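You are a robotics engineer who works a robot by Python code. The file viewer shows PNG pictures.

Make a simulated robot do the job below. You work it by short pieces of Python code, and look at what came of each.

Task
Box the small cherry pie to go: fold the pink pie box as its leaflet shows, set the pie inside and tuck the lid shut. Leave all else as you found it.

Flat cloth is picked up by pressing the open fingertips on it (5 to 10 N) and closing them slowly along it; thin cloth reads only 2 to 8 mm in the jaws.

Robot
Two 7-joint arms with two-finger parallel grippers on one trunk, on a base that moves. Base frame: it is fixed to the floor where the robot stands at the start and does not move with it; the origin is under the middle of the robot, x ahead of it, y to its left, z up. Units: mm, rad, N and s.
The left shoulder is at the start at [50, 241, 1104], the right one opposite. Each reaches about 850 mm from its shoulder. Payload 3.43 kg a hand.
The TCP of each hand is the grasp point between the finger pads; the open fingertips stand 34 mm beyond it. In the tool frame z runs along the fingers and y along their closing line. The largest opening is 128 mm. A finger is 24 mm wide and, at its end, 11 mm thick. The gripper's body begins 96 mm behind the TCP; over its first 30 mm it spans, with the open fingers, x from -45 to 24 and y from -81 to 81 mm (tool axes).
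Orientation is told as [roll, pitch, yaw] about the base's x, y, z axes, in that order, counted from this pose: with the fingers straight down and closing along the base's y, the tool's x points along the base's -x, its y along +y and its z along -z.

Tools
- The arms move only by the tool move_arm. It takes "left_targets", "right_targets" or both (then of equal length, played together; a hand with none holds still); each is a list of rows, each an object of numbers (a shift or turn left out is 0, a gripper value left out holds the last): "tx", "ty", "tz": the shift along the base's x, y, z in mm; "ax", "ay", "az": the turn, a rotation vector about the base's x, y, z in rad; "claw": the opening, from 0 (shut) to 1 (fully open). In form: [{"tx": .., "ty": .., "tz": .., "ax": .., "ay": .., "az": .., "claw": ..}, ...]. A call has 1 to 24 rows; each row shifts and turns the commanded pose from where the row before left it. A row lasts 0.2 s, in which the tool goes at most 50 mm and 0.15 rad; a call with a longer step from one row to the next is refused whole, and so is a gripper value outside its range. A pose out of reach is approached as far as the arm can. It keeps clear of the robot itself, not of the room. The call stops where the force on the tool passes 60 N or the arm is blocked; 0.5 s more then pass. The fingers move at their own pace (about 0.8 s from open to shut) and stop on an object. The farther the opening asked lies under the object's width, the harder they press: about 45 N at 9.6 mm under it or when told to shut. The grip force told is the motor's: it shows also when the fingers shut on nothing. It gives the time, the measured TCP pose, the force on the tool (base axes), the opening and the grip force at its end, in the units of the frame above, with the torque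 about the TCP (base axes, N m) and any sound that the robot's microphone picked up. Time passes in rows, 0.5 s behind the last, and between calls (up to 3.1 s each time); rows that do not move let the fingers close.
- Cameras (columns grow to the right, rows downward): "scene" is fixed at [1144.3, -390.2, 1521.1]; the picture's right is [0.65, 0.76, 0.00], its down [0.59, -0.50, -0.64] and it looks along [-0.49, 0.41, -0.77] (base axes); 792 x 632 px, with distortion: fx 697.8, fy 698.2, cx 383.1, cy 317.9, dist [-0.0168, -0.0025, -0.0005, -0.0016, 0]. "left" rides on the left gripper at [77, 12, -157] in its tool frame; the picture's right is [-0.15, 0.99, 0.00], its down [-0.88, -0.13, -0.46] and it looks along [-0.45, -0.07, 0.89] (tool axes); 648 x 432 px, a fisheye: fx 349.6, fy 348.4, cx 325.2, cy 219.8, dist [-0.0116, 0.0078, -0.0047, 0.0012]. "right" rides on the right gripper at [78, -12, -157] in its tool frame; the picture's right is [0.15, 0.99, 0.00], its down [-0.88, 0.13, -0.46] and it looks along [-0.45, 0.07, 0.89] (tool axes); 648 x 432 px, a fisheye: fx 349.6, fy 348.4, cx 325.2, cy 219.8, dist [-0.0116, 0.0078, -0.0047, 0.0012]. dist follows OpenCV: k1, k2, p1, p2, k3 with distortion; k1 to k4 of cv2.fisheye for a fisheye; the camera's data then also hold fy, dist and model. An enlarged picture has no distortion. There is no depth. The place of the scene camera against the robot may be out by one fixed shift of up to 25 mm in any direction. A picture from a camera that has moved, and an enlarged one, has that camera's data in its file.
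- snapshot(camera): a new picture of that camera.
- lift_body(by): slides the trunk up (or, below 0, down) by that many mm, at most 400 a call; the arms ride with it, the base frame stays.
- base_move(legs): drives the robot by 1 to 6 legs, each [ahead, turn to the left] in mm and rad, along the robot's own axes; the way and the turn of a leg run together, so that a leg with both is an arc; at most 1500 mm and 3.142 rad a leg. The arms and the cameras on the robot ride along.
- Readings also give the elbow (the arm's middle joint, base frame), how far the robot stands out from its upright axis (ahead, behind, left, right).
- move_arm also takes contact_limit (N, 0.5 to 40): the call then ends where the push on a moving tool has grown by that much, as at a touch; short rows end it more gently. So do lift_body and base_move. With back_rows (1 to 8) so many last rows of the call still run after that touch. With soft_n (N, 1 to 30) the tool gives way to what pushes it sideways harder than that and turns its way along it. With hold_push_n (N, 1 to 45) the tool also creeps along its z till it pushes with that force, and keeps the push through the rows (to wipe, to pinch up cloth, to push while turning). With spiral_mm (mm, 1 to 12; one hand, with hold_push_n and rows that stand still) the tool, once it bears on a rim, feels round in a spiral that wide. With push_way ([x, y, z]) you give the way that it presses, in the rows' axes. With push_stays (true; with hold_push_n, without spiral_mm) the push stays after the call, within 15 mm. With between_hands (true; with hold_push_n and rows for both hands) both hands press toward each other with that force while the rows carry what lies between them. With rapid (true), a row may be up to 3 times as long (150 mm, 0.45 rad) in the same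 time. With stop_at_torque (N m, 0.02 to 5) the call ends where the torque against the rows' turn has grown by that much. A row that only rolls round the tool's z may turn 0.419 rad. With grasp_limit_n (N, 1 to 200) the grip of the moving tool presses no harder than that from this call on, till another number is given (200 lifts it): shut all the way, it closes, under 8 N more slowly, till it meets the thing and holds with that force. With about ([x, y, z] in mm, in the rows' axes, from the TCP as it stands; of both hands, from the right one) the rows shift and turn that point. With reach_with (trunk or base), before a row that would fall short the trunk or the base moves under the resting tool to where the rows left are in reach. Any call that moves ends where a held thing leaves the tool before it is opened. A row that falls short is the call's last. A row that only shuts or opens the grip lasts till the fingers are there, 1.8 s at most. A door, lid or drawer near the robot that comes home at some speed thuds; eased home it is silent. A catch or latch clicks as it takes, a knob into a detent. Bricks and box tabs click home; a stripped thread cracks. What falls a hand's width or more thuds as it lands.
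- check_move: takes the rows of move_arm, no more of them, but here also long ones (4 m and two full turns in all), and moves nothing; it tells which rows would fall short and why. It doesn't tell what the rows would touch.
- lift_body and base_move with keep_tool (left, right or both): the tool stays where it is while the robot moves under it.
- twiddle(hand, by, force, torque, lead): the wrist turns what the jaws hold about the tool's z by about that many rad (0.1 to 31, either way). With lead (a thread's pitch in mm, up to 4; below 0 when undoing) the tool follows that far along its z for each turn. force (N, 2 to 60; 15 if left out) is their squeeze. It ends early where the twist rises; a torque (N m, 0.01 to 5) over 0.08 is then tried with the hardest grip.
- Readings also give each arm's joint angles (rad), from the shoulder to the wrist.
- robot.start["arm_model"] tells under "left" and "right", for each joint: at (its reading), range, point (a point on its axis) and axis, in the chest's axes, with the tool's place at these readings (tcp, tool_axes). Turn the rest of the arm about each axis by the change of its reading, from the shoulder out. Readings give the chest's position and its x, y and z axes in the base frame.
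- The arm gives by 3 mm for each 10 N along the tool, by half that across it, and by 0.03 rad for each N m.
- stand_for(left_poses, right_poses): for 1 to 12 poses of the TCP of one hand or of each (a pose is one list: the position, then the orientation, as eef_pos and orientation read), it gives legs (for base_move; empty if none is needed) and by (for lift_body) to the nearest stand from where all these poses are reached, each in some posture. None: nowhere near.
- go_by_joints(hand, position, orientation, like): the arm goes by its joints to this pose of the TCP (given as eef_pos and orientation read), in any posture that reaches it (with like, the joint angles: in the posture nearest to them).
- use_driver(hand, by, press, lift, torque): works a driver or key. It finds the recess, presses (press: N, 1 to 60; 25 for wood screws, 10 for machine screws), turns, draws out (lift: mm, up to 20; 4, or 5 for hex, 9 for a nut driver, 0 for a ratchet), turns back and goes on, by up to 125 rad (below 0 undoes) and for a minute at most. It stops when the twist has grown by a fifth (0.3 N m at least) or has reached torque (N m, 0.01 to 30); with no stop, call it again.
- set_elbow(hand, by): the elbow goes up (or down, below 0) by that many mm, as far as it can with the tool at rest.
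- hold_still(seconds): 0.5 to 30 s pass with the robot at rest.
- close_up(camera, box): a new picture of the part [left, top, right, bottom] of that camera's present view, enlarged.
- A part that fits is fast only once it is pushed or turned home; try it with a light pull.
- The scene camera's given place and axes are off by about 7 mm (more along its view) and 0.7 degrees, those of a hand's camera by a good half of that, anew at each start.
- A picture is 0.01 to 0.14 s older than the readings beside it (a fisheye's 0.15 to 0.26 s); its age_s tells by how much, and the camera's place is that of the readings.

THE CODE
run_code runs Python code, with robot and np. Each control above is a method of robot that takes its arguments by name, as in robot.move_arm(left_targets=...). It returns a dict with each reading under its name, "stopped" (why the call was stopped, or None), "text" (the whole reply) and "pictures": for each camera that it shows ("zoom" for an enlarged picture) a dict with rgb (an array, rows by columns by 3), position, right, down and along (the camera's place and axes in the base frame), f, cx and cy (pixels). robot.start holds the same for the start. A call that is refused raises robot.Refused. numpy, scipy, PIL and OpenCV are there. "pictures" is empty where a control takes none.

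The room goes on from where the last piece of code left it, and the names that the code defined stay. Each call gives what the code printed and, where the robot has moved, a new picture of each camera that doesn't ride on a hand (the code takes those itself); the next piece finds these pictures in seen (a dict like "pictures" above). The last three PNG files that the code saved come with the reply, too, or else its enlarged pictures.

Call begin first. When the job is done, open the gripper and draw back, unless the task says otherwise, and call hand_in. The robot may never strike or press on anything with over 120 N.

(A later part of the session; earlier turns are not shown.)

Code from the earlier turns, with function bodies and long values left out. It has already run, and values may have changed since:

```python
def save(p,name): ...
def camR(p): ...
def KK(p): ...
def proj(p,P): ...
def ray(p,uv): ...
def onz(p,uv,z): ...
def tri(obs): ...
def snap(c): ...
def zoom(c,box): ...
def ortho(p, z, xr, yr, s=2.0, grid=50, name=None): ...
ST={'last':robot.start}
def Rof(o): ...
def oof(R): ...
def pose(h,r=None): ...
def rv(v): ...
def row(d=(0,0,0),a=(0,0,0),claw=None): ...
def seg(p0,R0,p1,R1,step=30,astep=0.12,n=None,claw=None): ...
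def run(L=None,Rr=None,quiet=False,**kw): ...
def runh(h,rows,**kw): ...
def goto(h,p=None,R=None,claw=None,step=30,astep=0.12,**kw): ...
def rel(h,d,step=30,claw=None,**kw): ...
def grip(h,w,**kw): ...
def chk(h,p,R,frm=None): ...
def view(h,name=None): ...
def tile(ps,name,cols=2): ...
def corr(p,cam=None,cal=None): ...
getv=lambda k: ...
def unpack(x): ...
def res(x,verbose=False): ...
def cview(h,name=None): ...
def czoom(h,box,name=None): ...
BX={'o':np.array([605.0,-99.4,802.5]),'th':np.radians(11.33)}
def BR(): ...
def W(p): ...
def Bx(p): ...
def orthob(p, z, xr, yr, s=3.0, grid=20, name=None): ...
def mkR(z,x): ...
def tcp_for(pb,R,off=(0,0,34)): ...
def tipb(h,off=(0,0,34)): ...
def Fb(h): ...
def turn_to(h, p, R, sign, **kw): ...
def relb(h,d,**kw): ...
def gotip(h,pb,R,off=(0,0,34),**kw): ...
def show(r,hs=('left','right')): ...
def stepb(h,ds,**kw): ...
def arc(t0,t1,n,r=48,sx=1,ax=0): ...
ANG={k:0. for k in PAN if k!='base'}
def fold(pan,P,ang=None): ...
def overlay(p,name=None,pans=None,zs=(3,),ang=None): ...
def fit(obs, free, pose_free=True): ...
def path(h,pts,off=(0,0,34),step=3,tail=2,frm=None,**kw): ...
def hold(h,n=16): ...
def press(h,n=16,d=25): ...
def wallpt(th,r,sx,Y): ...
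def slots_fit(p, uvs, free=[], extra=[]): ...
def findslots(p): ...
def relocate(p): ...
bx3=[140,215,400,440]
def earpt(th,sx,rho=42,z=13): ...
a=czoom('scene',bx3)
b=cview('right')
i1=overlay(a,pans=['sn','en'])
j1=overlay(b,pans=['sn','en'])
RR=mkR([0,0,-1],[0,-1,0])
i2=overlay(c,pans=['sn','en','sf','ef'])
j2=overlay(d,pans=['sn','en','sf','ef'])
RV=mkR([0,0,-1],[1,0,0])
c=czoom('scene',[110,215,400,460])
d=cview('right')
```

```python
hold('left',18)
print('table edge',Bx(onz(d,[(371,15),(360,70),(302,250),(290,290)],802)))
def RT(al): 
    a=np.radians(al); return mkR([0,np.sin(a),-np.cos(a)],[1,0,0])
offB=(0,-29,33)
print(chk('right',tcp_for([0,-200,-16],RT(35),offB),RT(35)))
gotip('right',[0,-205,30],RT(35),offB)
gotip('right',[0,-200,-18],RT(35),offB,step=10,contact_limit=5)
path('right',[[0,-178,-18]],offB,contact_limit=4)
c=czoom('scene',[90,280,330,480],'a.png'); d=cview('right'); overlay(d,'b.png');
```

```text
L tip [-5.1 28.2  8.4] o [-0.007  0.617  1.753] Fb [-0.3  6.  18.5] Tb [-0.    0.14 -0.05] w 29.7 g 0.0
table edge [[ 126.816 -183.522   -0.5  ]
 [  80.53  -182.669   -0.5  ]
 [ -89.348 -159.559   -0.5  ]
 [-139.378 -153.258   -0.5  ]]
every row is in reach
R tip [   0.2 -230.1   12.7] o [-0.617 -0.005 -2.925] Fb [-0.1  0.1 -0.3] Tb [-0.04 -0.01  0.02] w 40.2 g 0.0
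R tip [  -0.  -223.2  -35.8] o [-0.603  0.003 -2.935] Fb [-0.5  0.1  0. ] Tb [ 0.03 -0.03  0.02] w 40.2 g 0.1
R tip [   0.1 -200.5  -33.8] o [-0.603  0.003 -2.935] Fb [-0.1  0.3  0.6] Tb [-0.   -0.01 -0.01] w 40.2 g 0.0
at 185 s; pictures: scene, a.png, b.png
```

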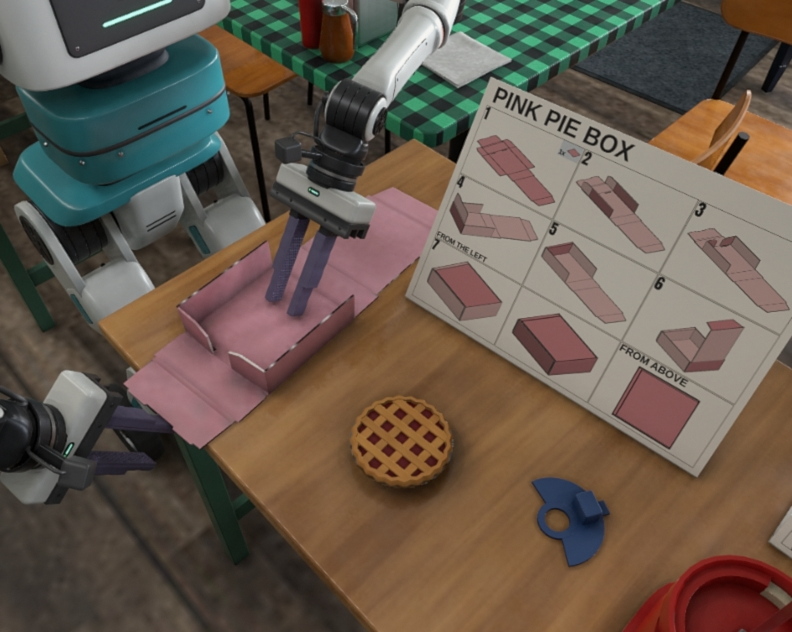

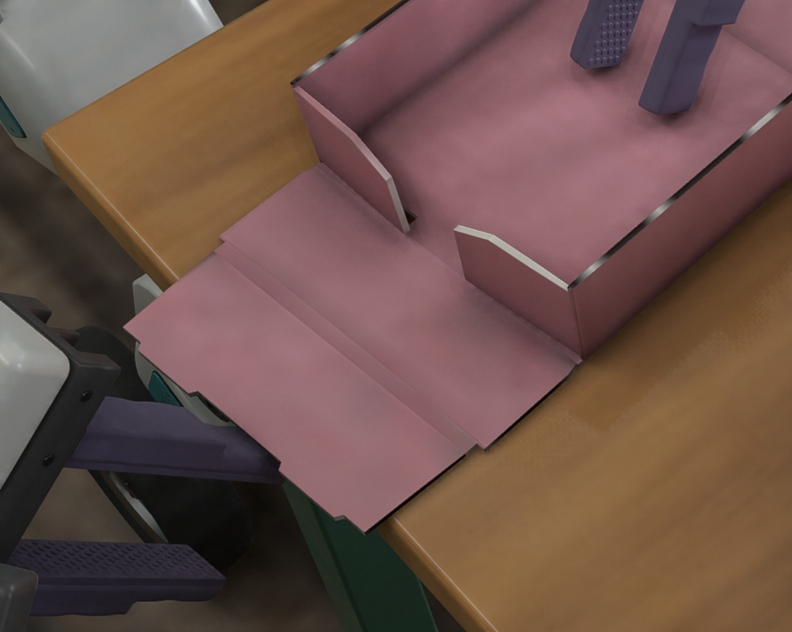

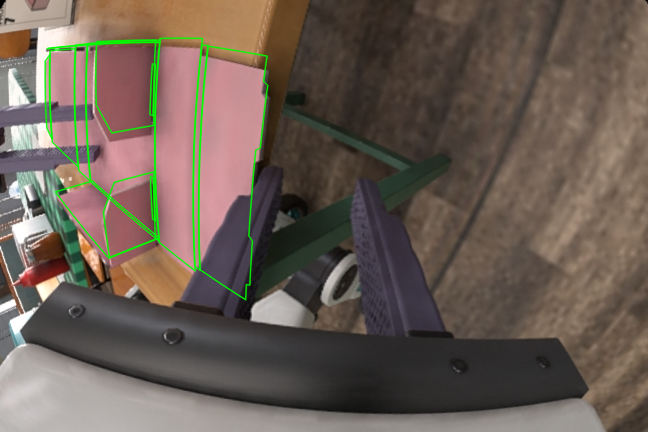

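```python
CMD={}
def ppath(h,wps,off=(0,0,34),step=4,astep=0.05,tail=2,cont=False,claw=None,**kw):
    p0,R0=CMD[h] if cont else pose(h); rows=[]
    for w in wps:
        pb,R=w[0],w[1]; o=w[2] if len(w)>2 else off
        p1=tcp_for(pb,R,o); rows+=seg(p0,R0,p1,R,step,astep,claw=claw); p0,R0=p1,R
    CMD[h]=(p0,R0)
    return runh(h,rows+[row()]*tail,**kw)
ppath('right',[([0,-178,-10],RT(35)),([0,-174,12],RT(35)),([0,-162,36],RT(35))],offB); print(tipb('right',offB))
d1=cview('right')
ppath('right',[([0,-146,56],RT(33)),([0,-128.5,68],RT(28)),([0,-101,77],RT(18))],offB,cont=True); print(tipb('right',offB))
c=czoom('scene',[110,230,350,440],'a.png'); d=cview('right'); tile([d1,d],'b.png');
```

```text
R tip [   0.5 -185.5   16.7] o [-0.608 -0.001 -2.937] Fb [-0.2 -2.3  0.8] Tb [ 0.01  0.02 -0.04] w 39.9 g 0.0
[   0.59  -162.275   34.079]
R tip [  -0.8 -128.7   65.4] o [-0.313  0.004 -2.933] Fb [ 0.3 -1.9 -0.7] Tb [-0.04  0.01 -0.07] w 40.1 g 0.0
[  -0.806 -101.38    75.233]
at 194 s; pictures: scene, a.png, b.png
```

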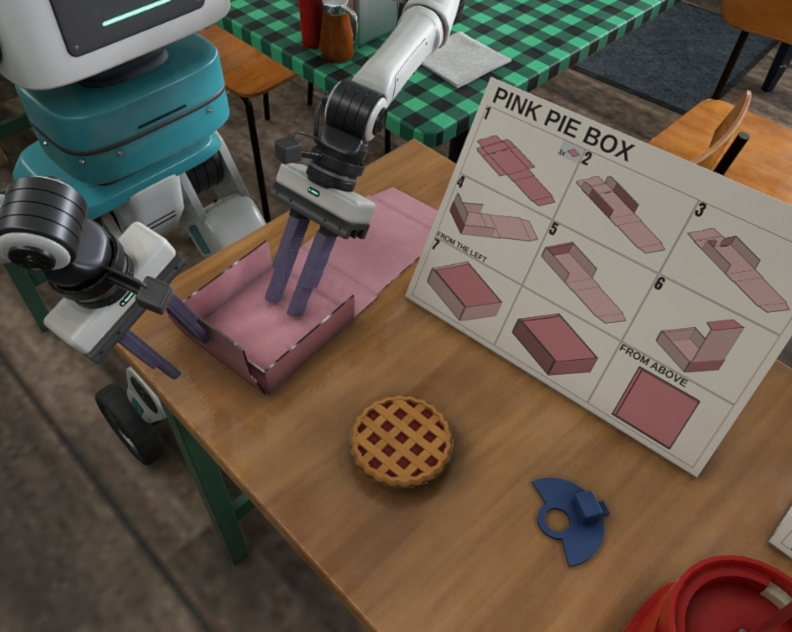

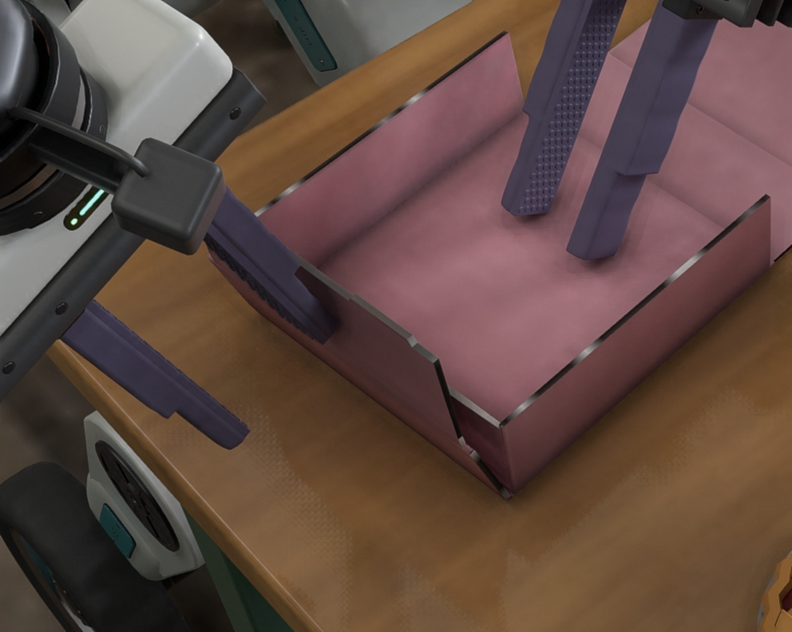

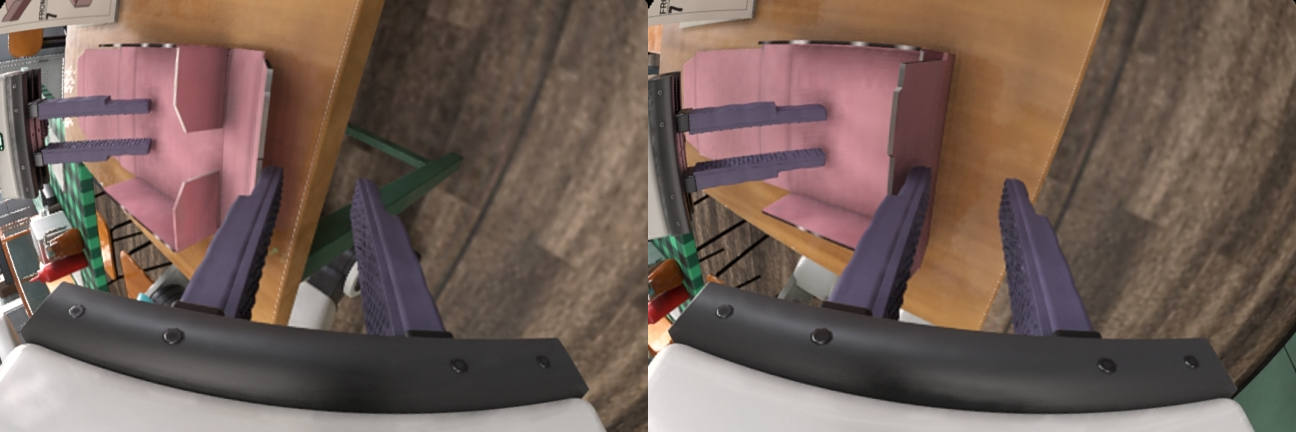

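```python
ANG.update(f=60,s=22,i=22)
ppath('right',[([0,-78,79],RT(12)),([0,-58,77],RT(6))],offB,cont=True); print(tipb('right',offB))
bx4=[150,260,330,420]
c=czoom('scene',bx4,'a.png'); d=czoom('right',[170,20,400,250],'b.png');
ANG.update(f=88,s=25,i=25); overlay(c,'c.png',pans=['f','s','i','sf']);
```

```text
R tip [ -1.5 -88.2  69.9] o [-0.099 -0.003 -2.937] Fb [ 0.2 -4.9 -0.2] Tb [-0.13 -0.02 -0.03] w 39.8 g 0.1
[ -1.341 -59.486  73.728]
at 197 s; pictures: scene, a.png, b.png, c.png
```

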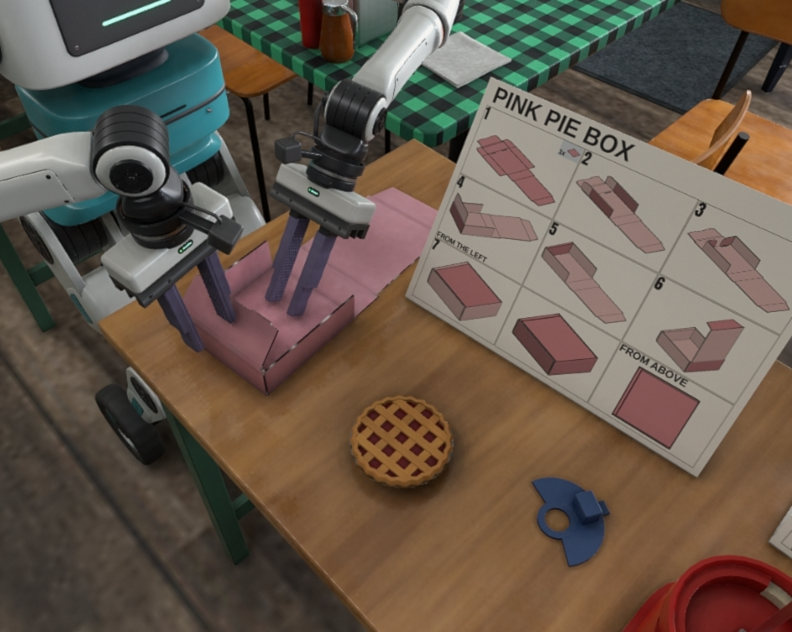

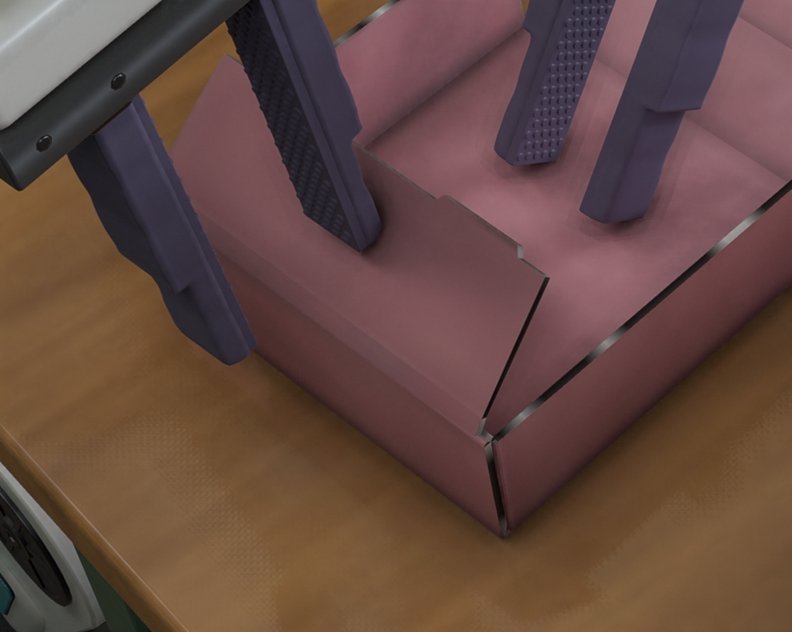

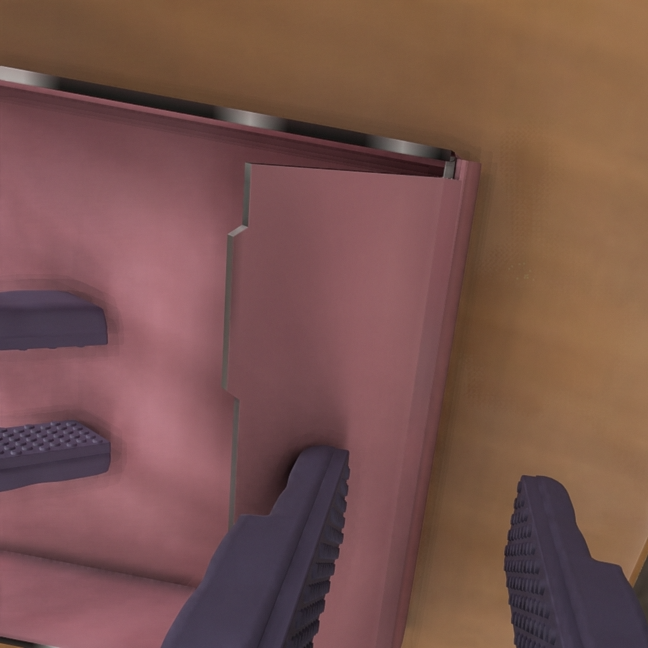

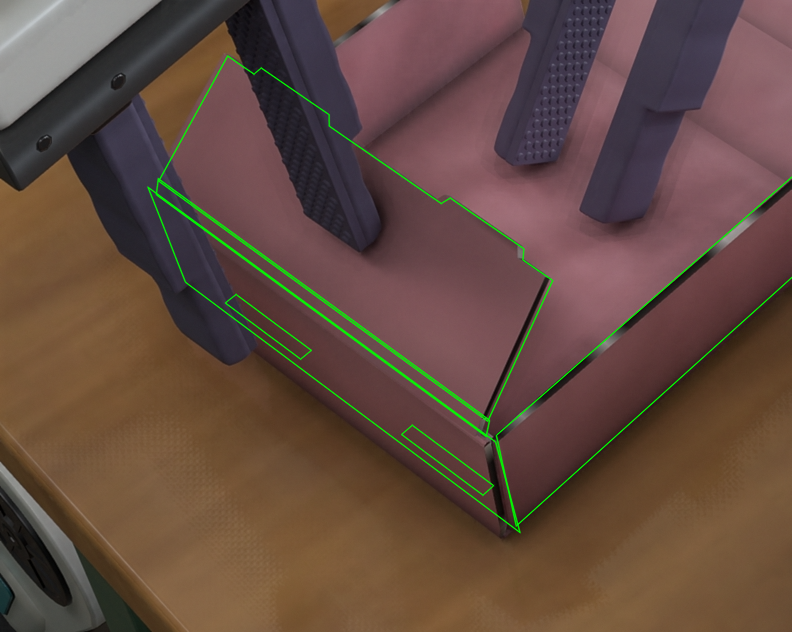

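```python
offP=(0,-20,34)
ppath('right',[([0,-52,73],RT(3)),([0,-46,67],RT(0)),([0,-39,54.5],RT(0))],offB,cont=True,step=3); print(tipb('right',offP))
a=czoom('scene',bx4)
ppath('right',[([0,-47,43],RT(0)),([0,-48,35],RT(0))],offP,cont=True,step=3); print(tipb('right',offP))
c=czoom('scene',bx4); tile([a,c],'a.png'); d=czoom('right',[170,20,400,250],'b.png'); cview('left','c.png');
```

```text
R tip [ -0.8 -67.3  53.4] o [ 0.001  0.001 -2.934] Fb [ 0.6 -2.5  2.3] Tb [-0.03  0.02 -0.03] w 39.7 g 0.0
[ -0.784 -47.326  53.38 ]
R tip [ -0.4 -66.   35.5] o [-0.004  0.002 -2.934] Fb [-0.4 -0.2  3.2] Tb [0.03 0.   0.  ] w 40.4 g 0.0
[ -0.404 -46.002  35.58 ]
at 202 s; pictures: scene, a.png, b.png, c.png
```

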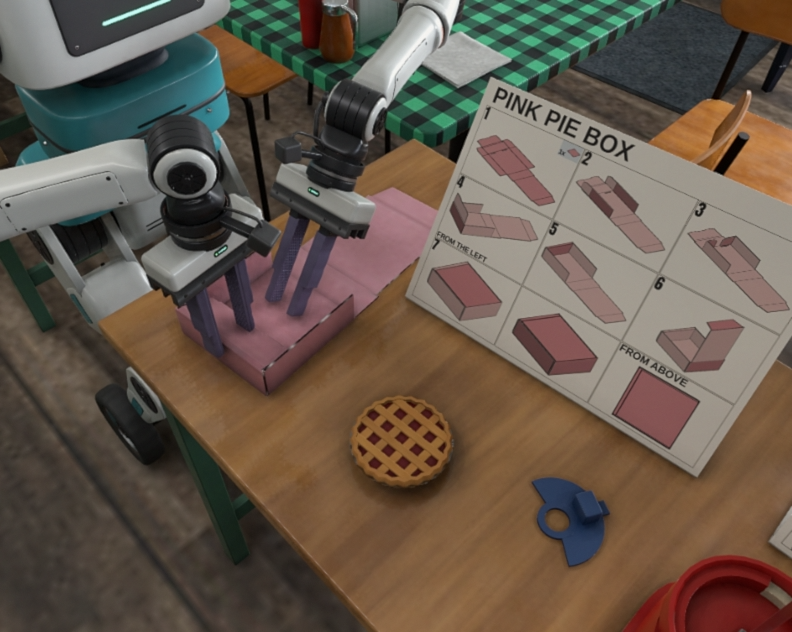

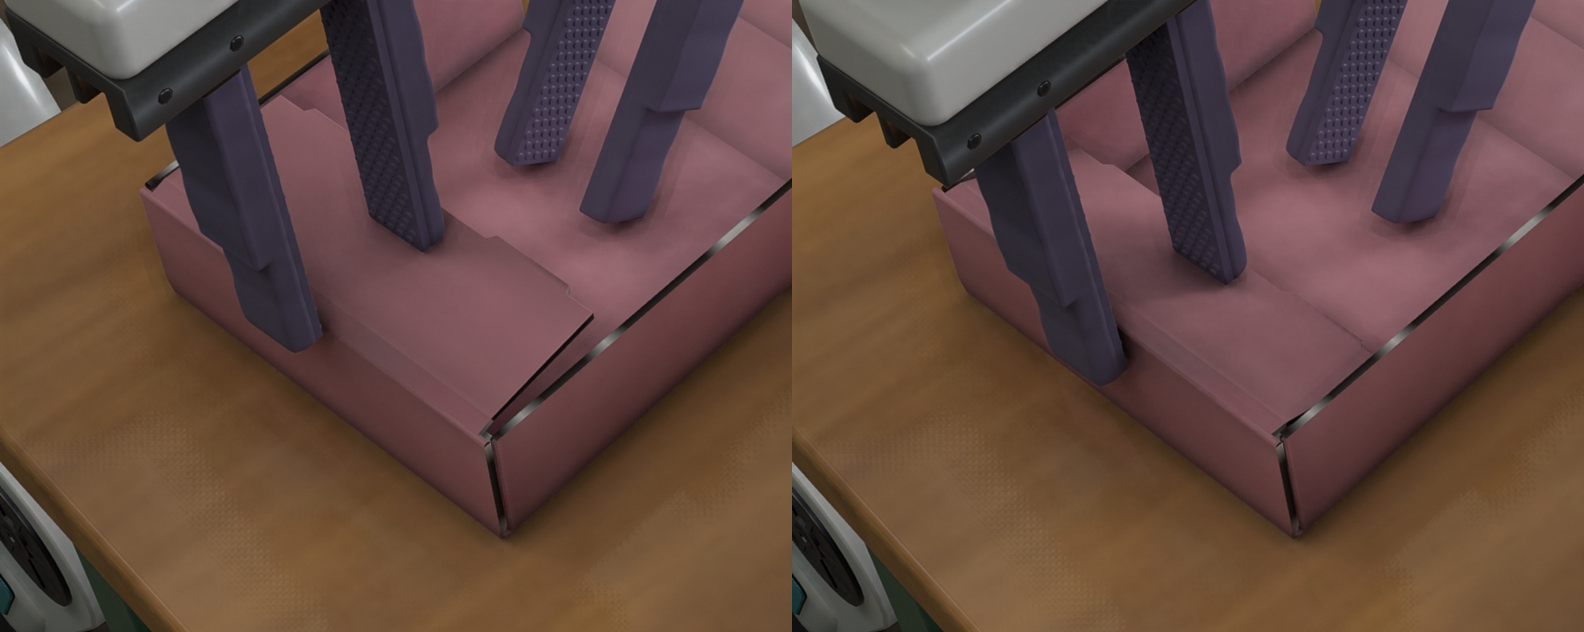

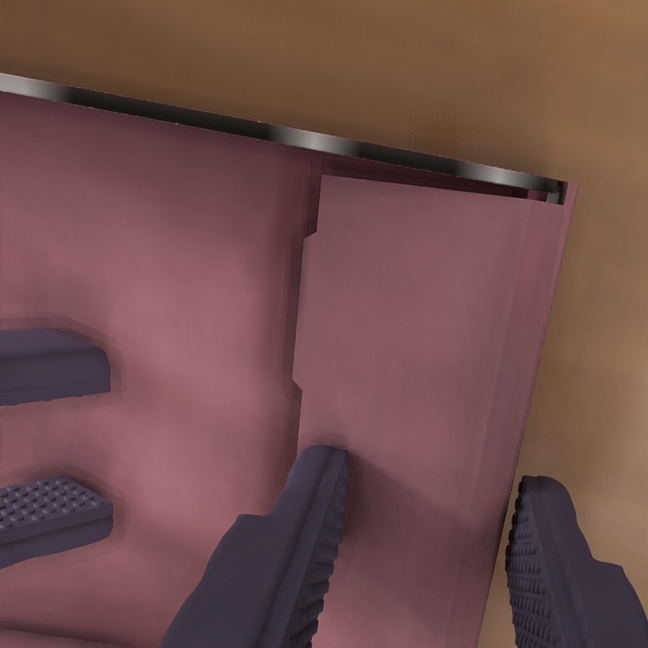

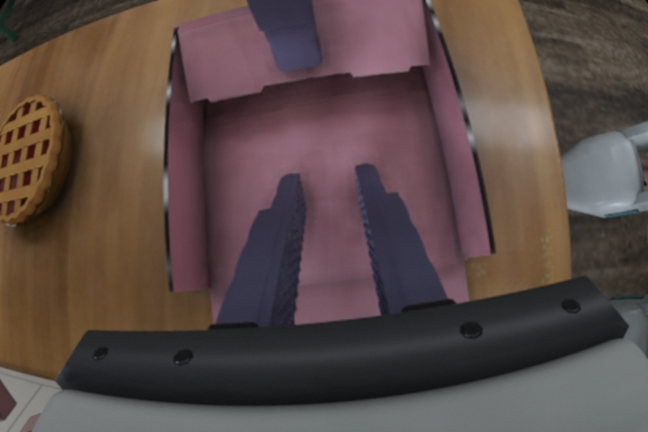

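```python
for w,z in [(36,30.5),(31.5,26),(27,22),(22,19)]:
    ppath('right',[([0,-86+w/2,z],RT(0))],cont=True,step=5,claw=w/128,tail=2)
a=cview('left'); b=czoom('scene',bx4)
for w,z in [(18,17.5),(14,16.5)]:
    ppath('right',[([0,-86+w/2,z],RT(0))],cont=True,step=5,claw=w/128,tail=2)
czoom('left',[160,0,460,200],'a.png'); czoom('scene',bx4,'b.png'); czoom('right',[170,20,400,250],'c.png');
```

```text
R tip [ -0.9 -65.   31.3] o [-0.007  0.006 -2.934] Fb [0.  0.6 4.5] Tb [ 0.06  0.01 -0.04] w 36.5 g 2.4
R tip [ -0.2 -71.3  29.1] o [ 0.     0.007 -2.935] Fb [-0.4  0.1  3.1] Tb [0.07 0.05 0.  ] w 31.5 g 0.5
  STOPPED: stopped in row 4 (right hand): the held thing left the tool; the commanded pose is now the measured one
R tip [ -0.3 -72.3  24.3] o [-0.002  0.003 -2.937] Fb [0.5 3.4 1.9] Tb [0.11 0.08 0.  ] w 37.8 g 0.0
R tip [  0.4 -74.9  21.7] o [-0.008  0.006 -2.939] Fb [0.6 2.4 4.9] Tb [ 0.16  0.06 -0.05] w 20.1 g 1.0
R tip [ -0.5 -77.   23.1] o [-0.015  0.005 -2.939] Fb [0.4 3.5 4.9] Tb [ 0.21  0.04 -0.09] w 19.4 g 8.1
R tip [  0.1 -76.6  21.3] o [-0.02   0.007 -2.941] Fb [0.  5.5 6.1] Tb [ 0.47  0.06 -0.11] w 18.3 g 20.8
at 208 s; pictures: scene, a.png, b.png, c.png
```

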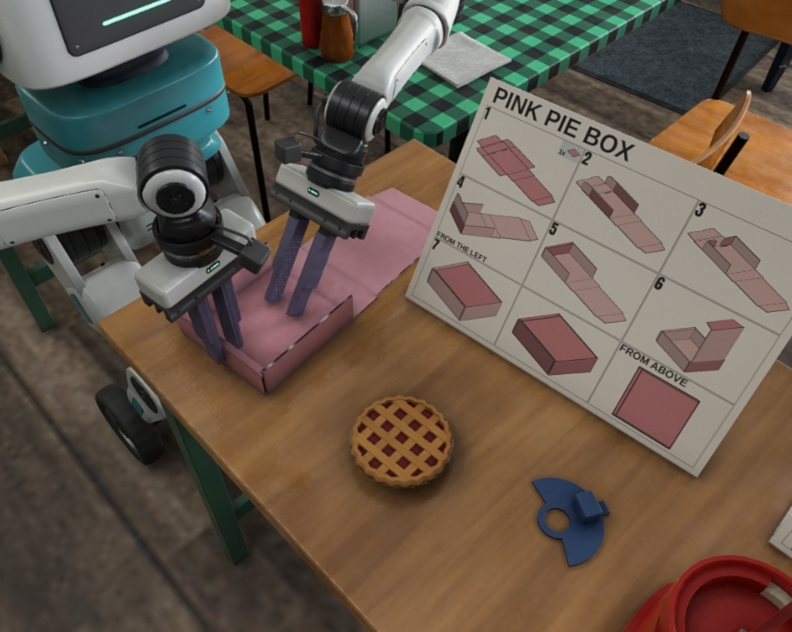

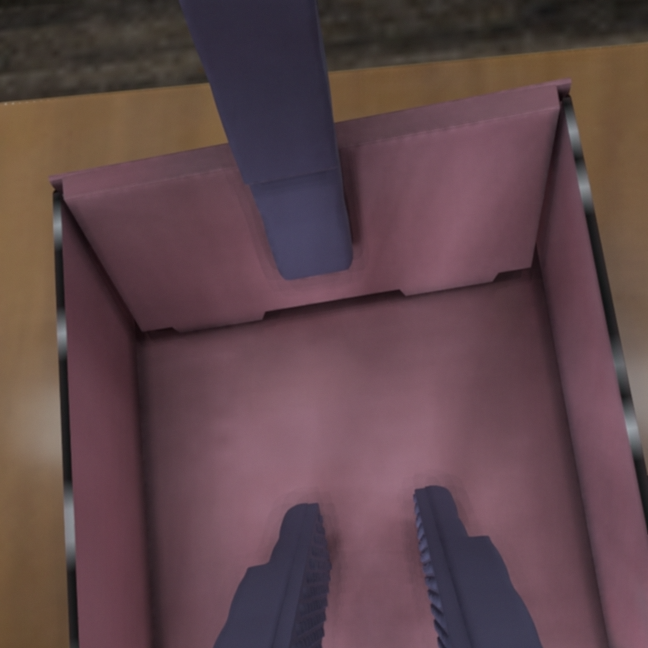

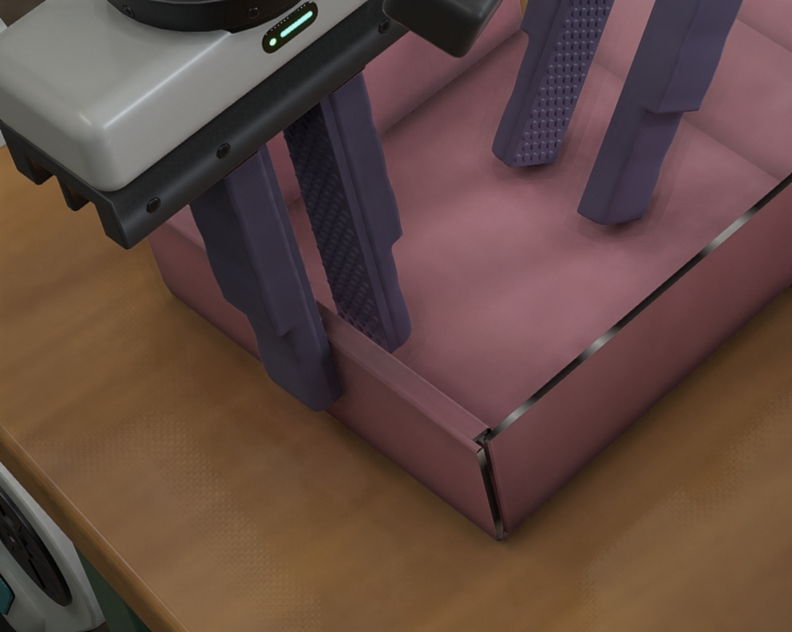

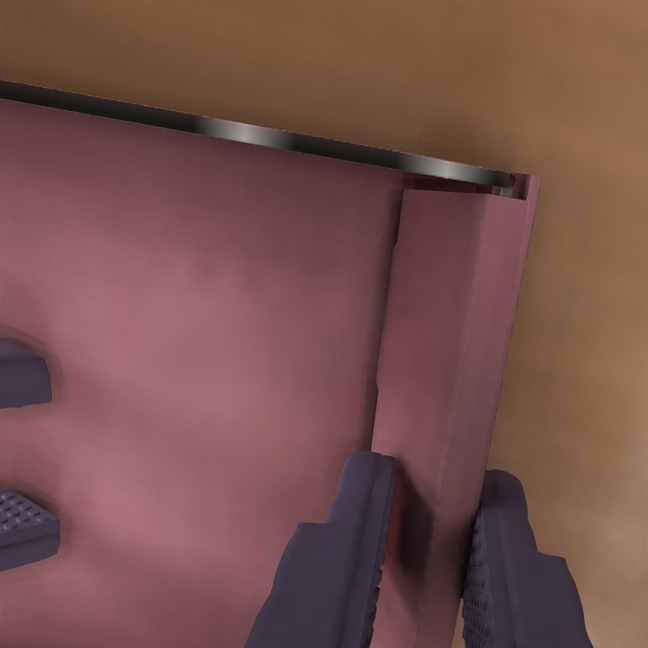

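```python
stepb('right',[(0,0,1.2)]*2+[(0,0,0)]*2)
r=run(None,[row(claw=0)]+[row()]*4,grasp_limit_n=35)
czoom('left',[160,0,460,200],'a.png'); czoom('scene',bx4,'b.png'); czoom('right',[170,20,400,250],'c.png');
```

```text
R tip [  0.1 -76.7  21.3] o [-0.02   0.007 -2.943] Fb [2.  4.7 2. ] Tb [ 0.54  0.1  -0.16] w 18.3 g 21.1
R tip [  0.  -76.9  21.3] o [-0.022  0.005 -2.943] Fb [0.5 2.  3. ] Tb [ 0.73  0.02 -0.27] w 17.3 g 33.9
at 211 s; pictures: scene, a.png, b.png, c.png
```

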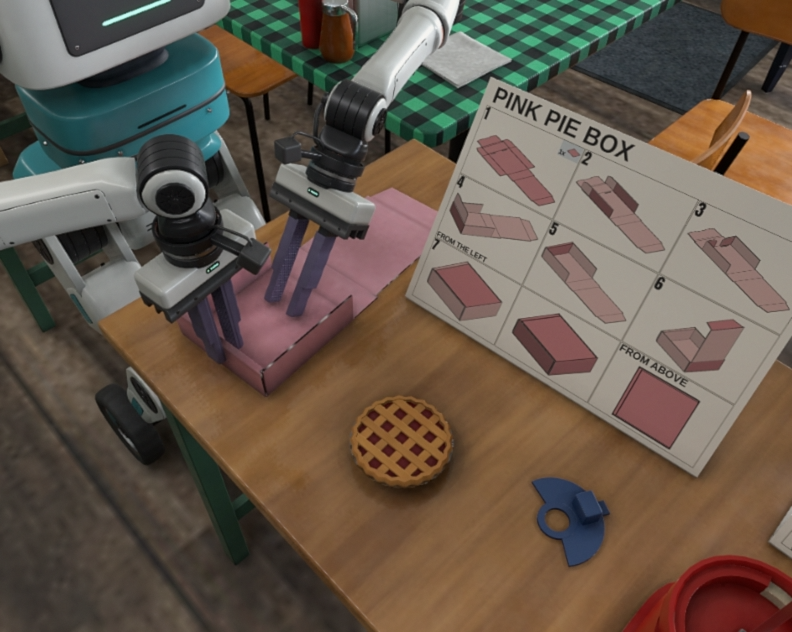

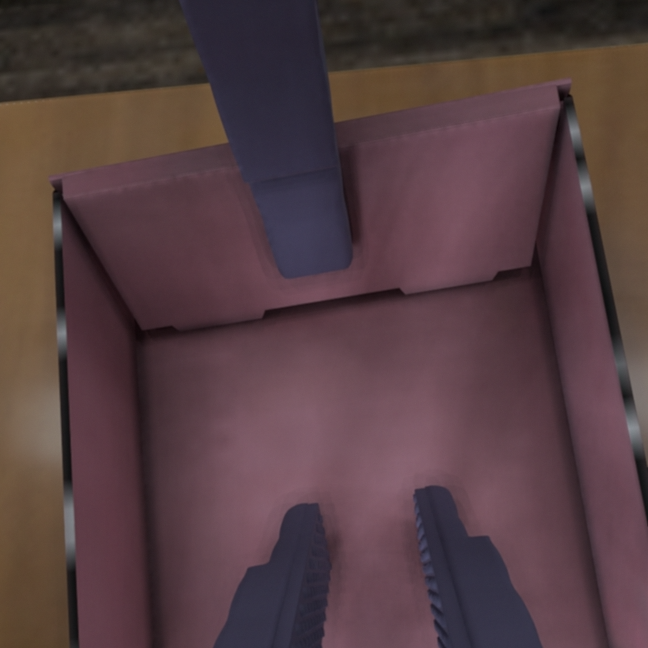

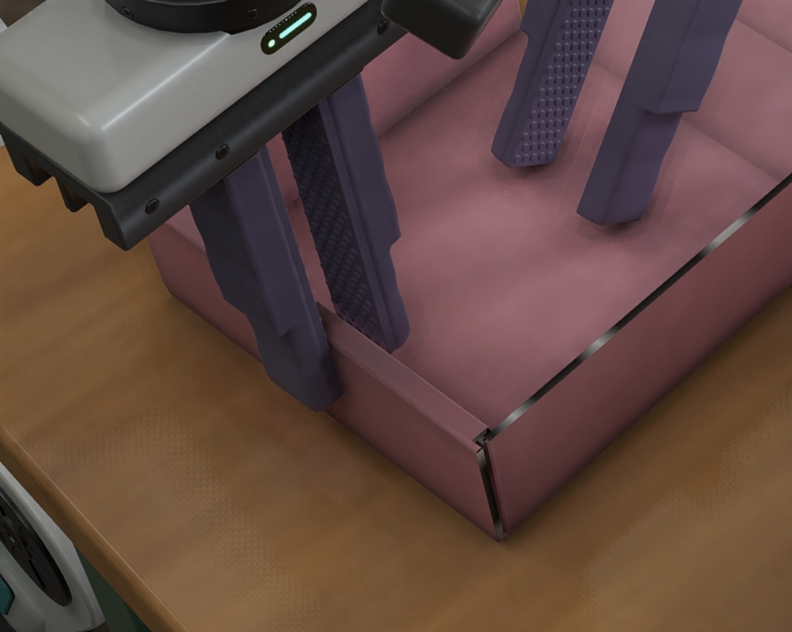

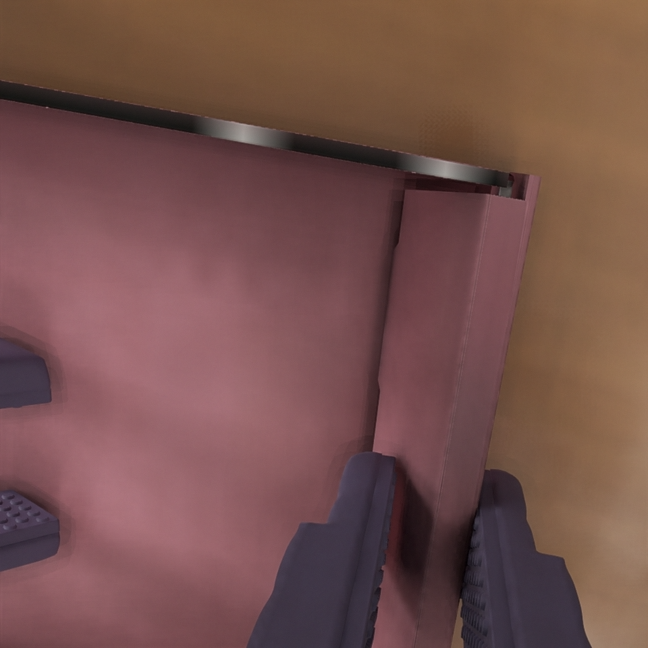

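```python
r=run(None,[row(claw=20/128)]+[row()]*3)
a=czoom('left',[160,0,460,200]); b=czoom('scene',[225,330,305,400]); c=czoom('right',[200,30,360,190])
ANG.update(f=88,s=90,i=75,sn=90,sf=90)
save(b,'a.png')
tile([overlay(a,pans=['f','s','i','sf','sn'],zs=(0,)),overlay(c,pans=['f','s','i','sf'],zs=(0,))],'b.png'); save(c,'c.png')
```

```text
R tip [ -0.5 -76.4  22.8] o [-0.038  0.007 -2.947] Fb [ 1.   1.  -0.2] Tb [ 0.07 -0.   -0.05] w 19.9 g 1.2
at 213 s; pictures: scene, a.png, b.png, c.png
```

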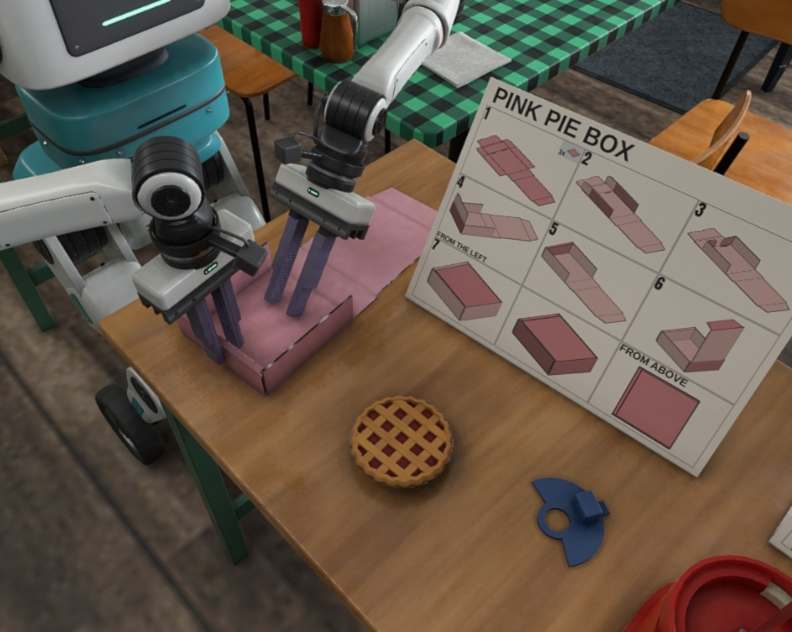

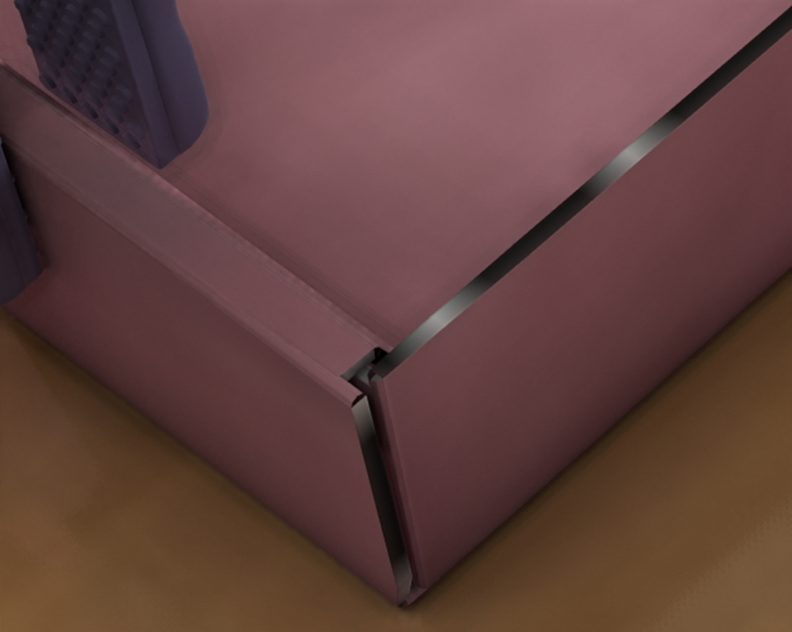

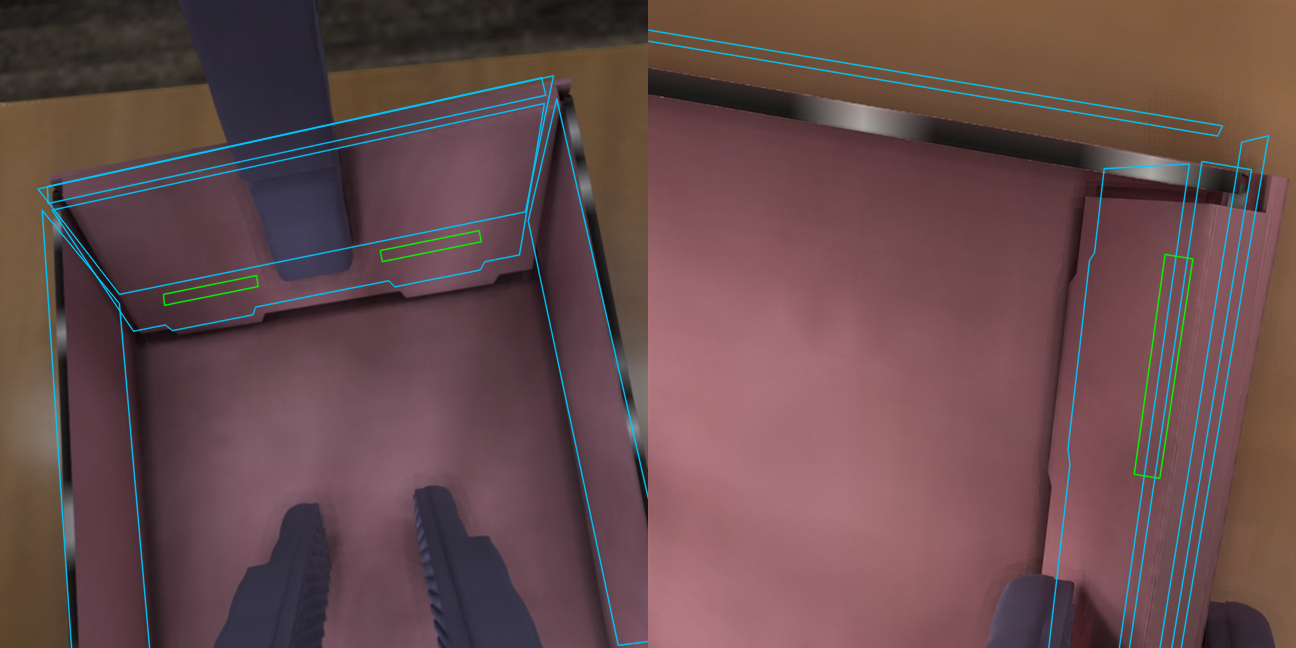

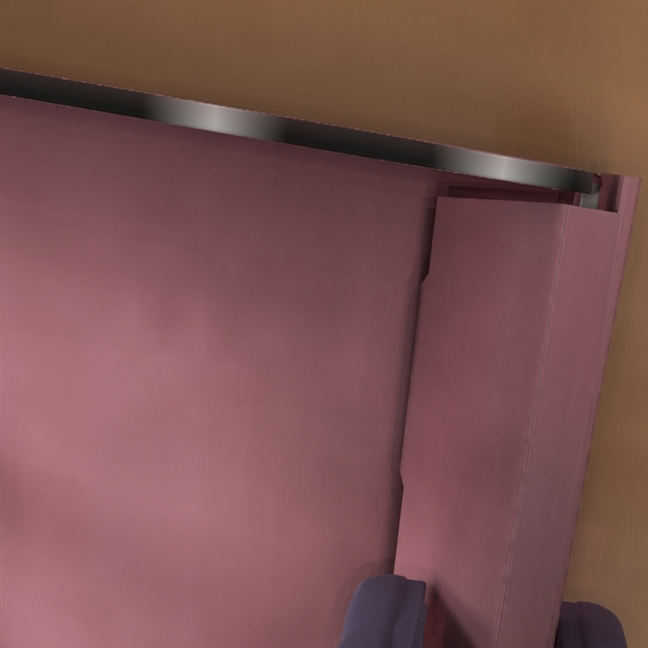

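```python
s=czoom('scene',[170,180,420,400],'a.png')
print(ST['last']['text'])
```

```text
t: 212.9
left_eef_pos: [589.6, -86.0, 837.0]
left_orientation: [-0.009, 0.622, 1.755]
left_ft_force: [-0.7, -0.1, 16.5]
left_mean force: [-0.45, 1.87, 17.14]
left_still pressing with: 18
left_ft_torque: [-0.13, 0.1, -0.01]
left_gripper_width: 29.7
left_grasp_force: 0.0
left_joint angles: [1.379, 0.518, -1.567, 1.747, -1.578, 0.906, -0.307]
left_elbow: [420.9, 315.1, 1050.4]
right_eef_pos: [618.4, -205.9, 859.3]
right_orientation: [-0.038, 0.007, -2.947]
right_ft_force: [0.8, 1.2, -0.2]
right_mean force: [0.09, 0.53, 0.97]
right_ft_torque: [0.07, 0.01, -0.05]
right_gripper_width: 19.9
right_grasp_force: 1.2
right_joint angles: [1.433, 0.658, -1.414, 1.709, -1.649, 1.623, 0.937]
right_elbow: [474.2, -474.7, 1071.2]
right joints allow a turn about the tool's z of: [2.094, -3.84]
trunk travel left (down, up): [-274.0, 127.0]
robot x, y, heading: [132.2, -94.1, 0.093]
stands out: [573.0, 280.0, 434.0, 480.0]
chest position: [130.8, -91.6, 1102.9]
chest axes: [[0.9957, 0.0927, 0.0013], [-0.0927, 0.9957, -0.0004], [-0.0014, 0.0003, 1.0]]
at 213 s; pictures: a.png
```

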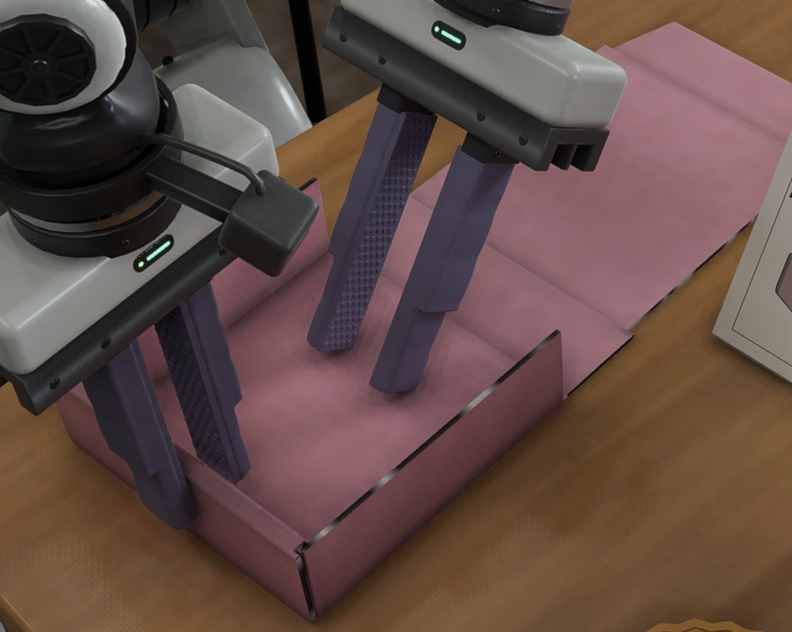

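```python
fit([(s,'b',(78,131,3),(633,334)),(s,'l',(-73.5,286,3),(606,46)),(s,'t',(-57,326,3),(673,22)),(s,'sf',(126.5,79,3),(556,330)),(s,'sn',(-126.5,79,3),(318,181)),(s,'f',(79.5,-82.5,0),(313,621)),
 (b,'f',(79.5,-132.8,0),(352,402)),(b,'sf',(126.5,-80,0),(382,378)),(b,'i',(75,-139,0),(379,347)),
 (a,'f',(79.5,-132.8,0),(50,178)),(a,'f',(-79.5,-132.8,0),(570,80)),(a,'i',(72.5,-186,0),(142,332)),(a,'i',(-72.5,-186,0),(532,268)),(a,'i',(27,-189,0),(263,320)),(a,'i',(-27,-189,0),(405,296)),(a,'i',(75,-139,0),(64,196)),(a,'i',(-75,-139,0),(560,105)),
 (c,'i',(72.5,-186,0),(437,197)),(c,'i',(75,-139,0),(566,204)),(c,'s',(75.5,-132.8,0),(617,212))],['sf','sn','f','s','i'])
print(fold('i',[(40,-189,1.5),(0,-139,1.5),(0,-186,0)]),tipb('right'),tipb('left'))
tile([overlay(a,pans=['f','s','i','sf','sn'],zs=(0,)),overlay(c,pans=['f','s','i','sf'],zs=(0,))],'b.png');
```

```text
o [ 600.958 -132.687  802.5  ] th 10.96 {'sf': np.float64(88.9), 'sn': np.float64(90.5), 'f': np.float64(88.8), 's': np.float64(109.8), 'i': np.float64(46.7)} res mm [-0.3  0.2  0.3 -1.5  1.4 -1.   0.3  0.1  0.8 -1.9 -1.7  0.5 -1.8 -1.7 -0.8  0.5 -1.9 -1.5 -0.2 -0.4 -1.1 -3.4  0.2  1.   0.  -1.4 -0.1  0.2  0.4
 -0.4  1.2  2.3 -1.6 -0.4  0.  -1.2 -0.7 -0.2 -0.1 -0.6]
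[[ 40.    -56.779   4.362]
 [  0.    -77.638  49.803]
 [  0.    -56.667   7.714]] [  3.437 -73.901  22.825] [-2.109 28.184  6.869]
at 213 s; pictures: b.png
```

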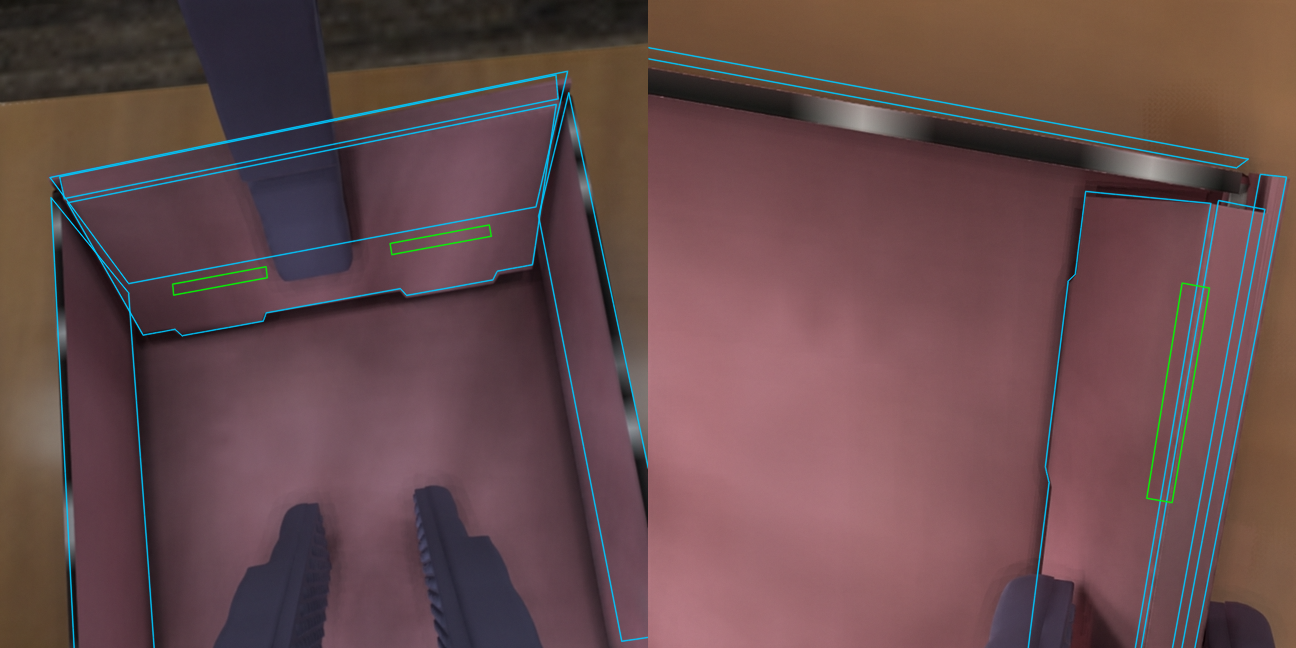

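```python
ppath('right',[([0,-71,21],RT(0))],claw=29/128,step=2)
ppath('right',[([0,-71,8.5],RT(0))],cont=True,step=2)
a=czoom('left',[160,0,460,200])
ppath('right',[([0,-73,8.5],RT(0))],cont=True,step=2,claw=20/128,grasp_limit_n=35)
ppath('right',[([0,-74,9],RT(3))],cont=True,step=1,astep=0.02,claw=0)
b=czoom('left',[160,0,460,200]); tile([a,b],'a.png')
```

```text
R tip [  1.1 -73.   18.6] o [ 0.035 -0.001 -2.941] Fb [ 1.6 -0.   1. ] Tb [ 0.02 -0.04 -0.01] w 28.9 g 0.2
R tip [  1.  -74.6   7.6] o [ 0.03  -0.002 -2.937] Fb [0.7 3.9 4.1] Tb [ 0.16  0.05 -0.02] w 29.5 g 1.9
R tip [  1.  -74.1   8. ] o [ 0.019 -0.002 -2.938] Fb [-0.9  6.5  4.4] Tb [ 0.57  0.15 -0.14] w 21.9 g 11.1
R tip [  0.3 -76.2   9.3] o [-0.03  -0.007 -2.943] Fb [-0.3  3.3  5.6] Tb [ 0.35  0.13 -0.04] w 14.7 g 23.9
at 218 s; pictures: scene, a.png
```

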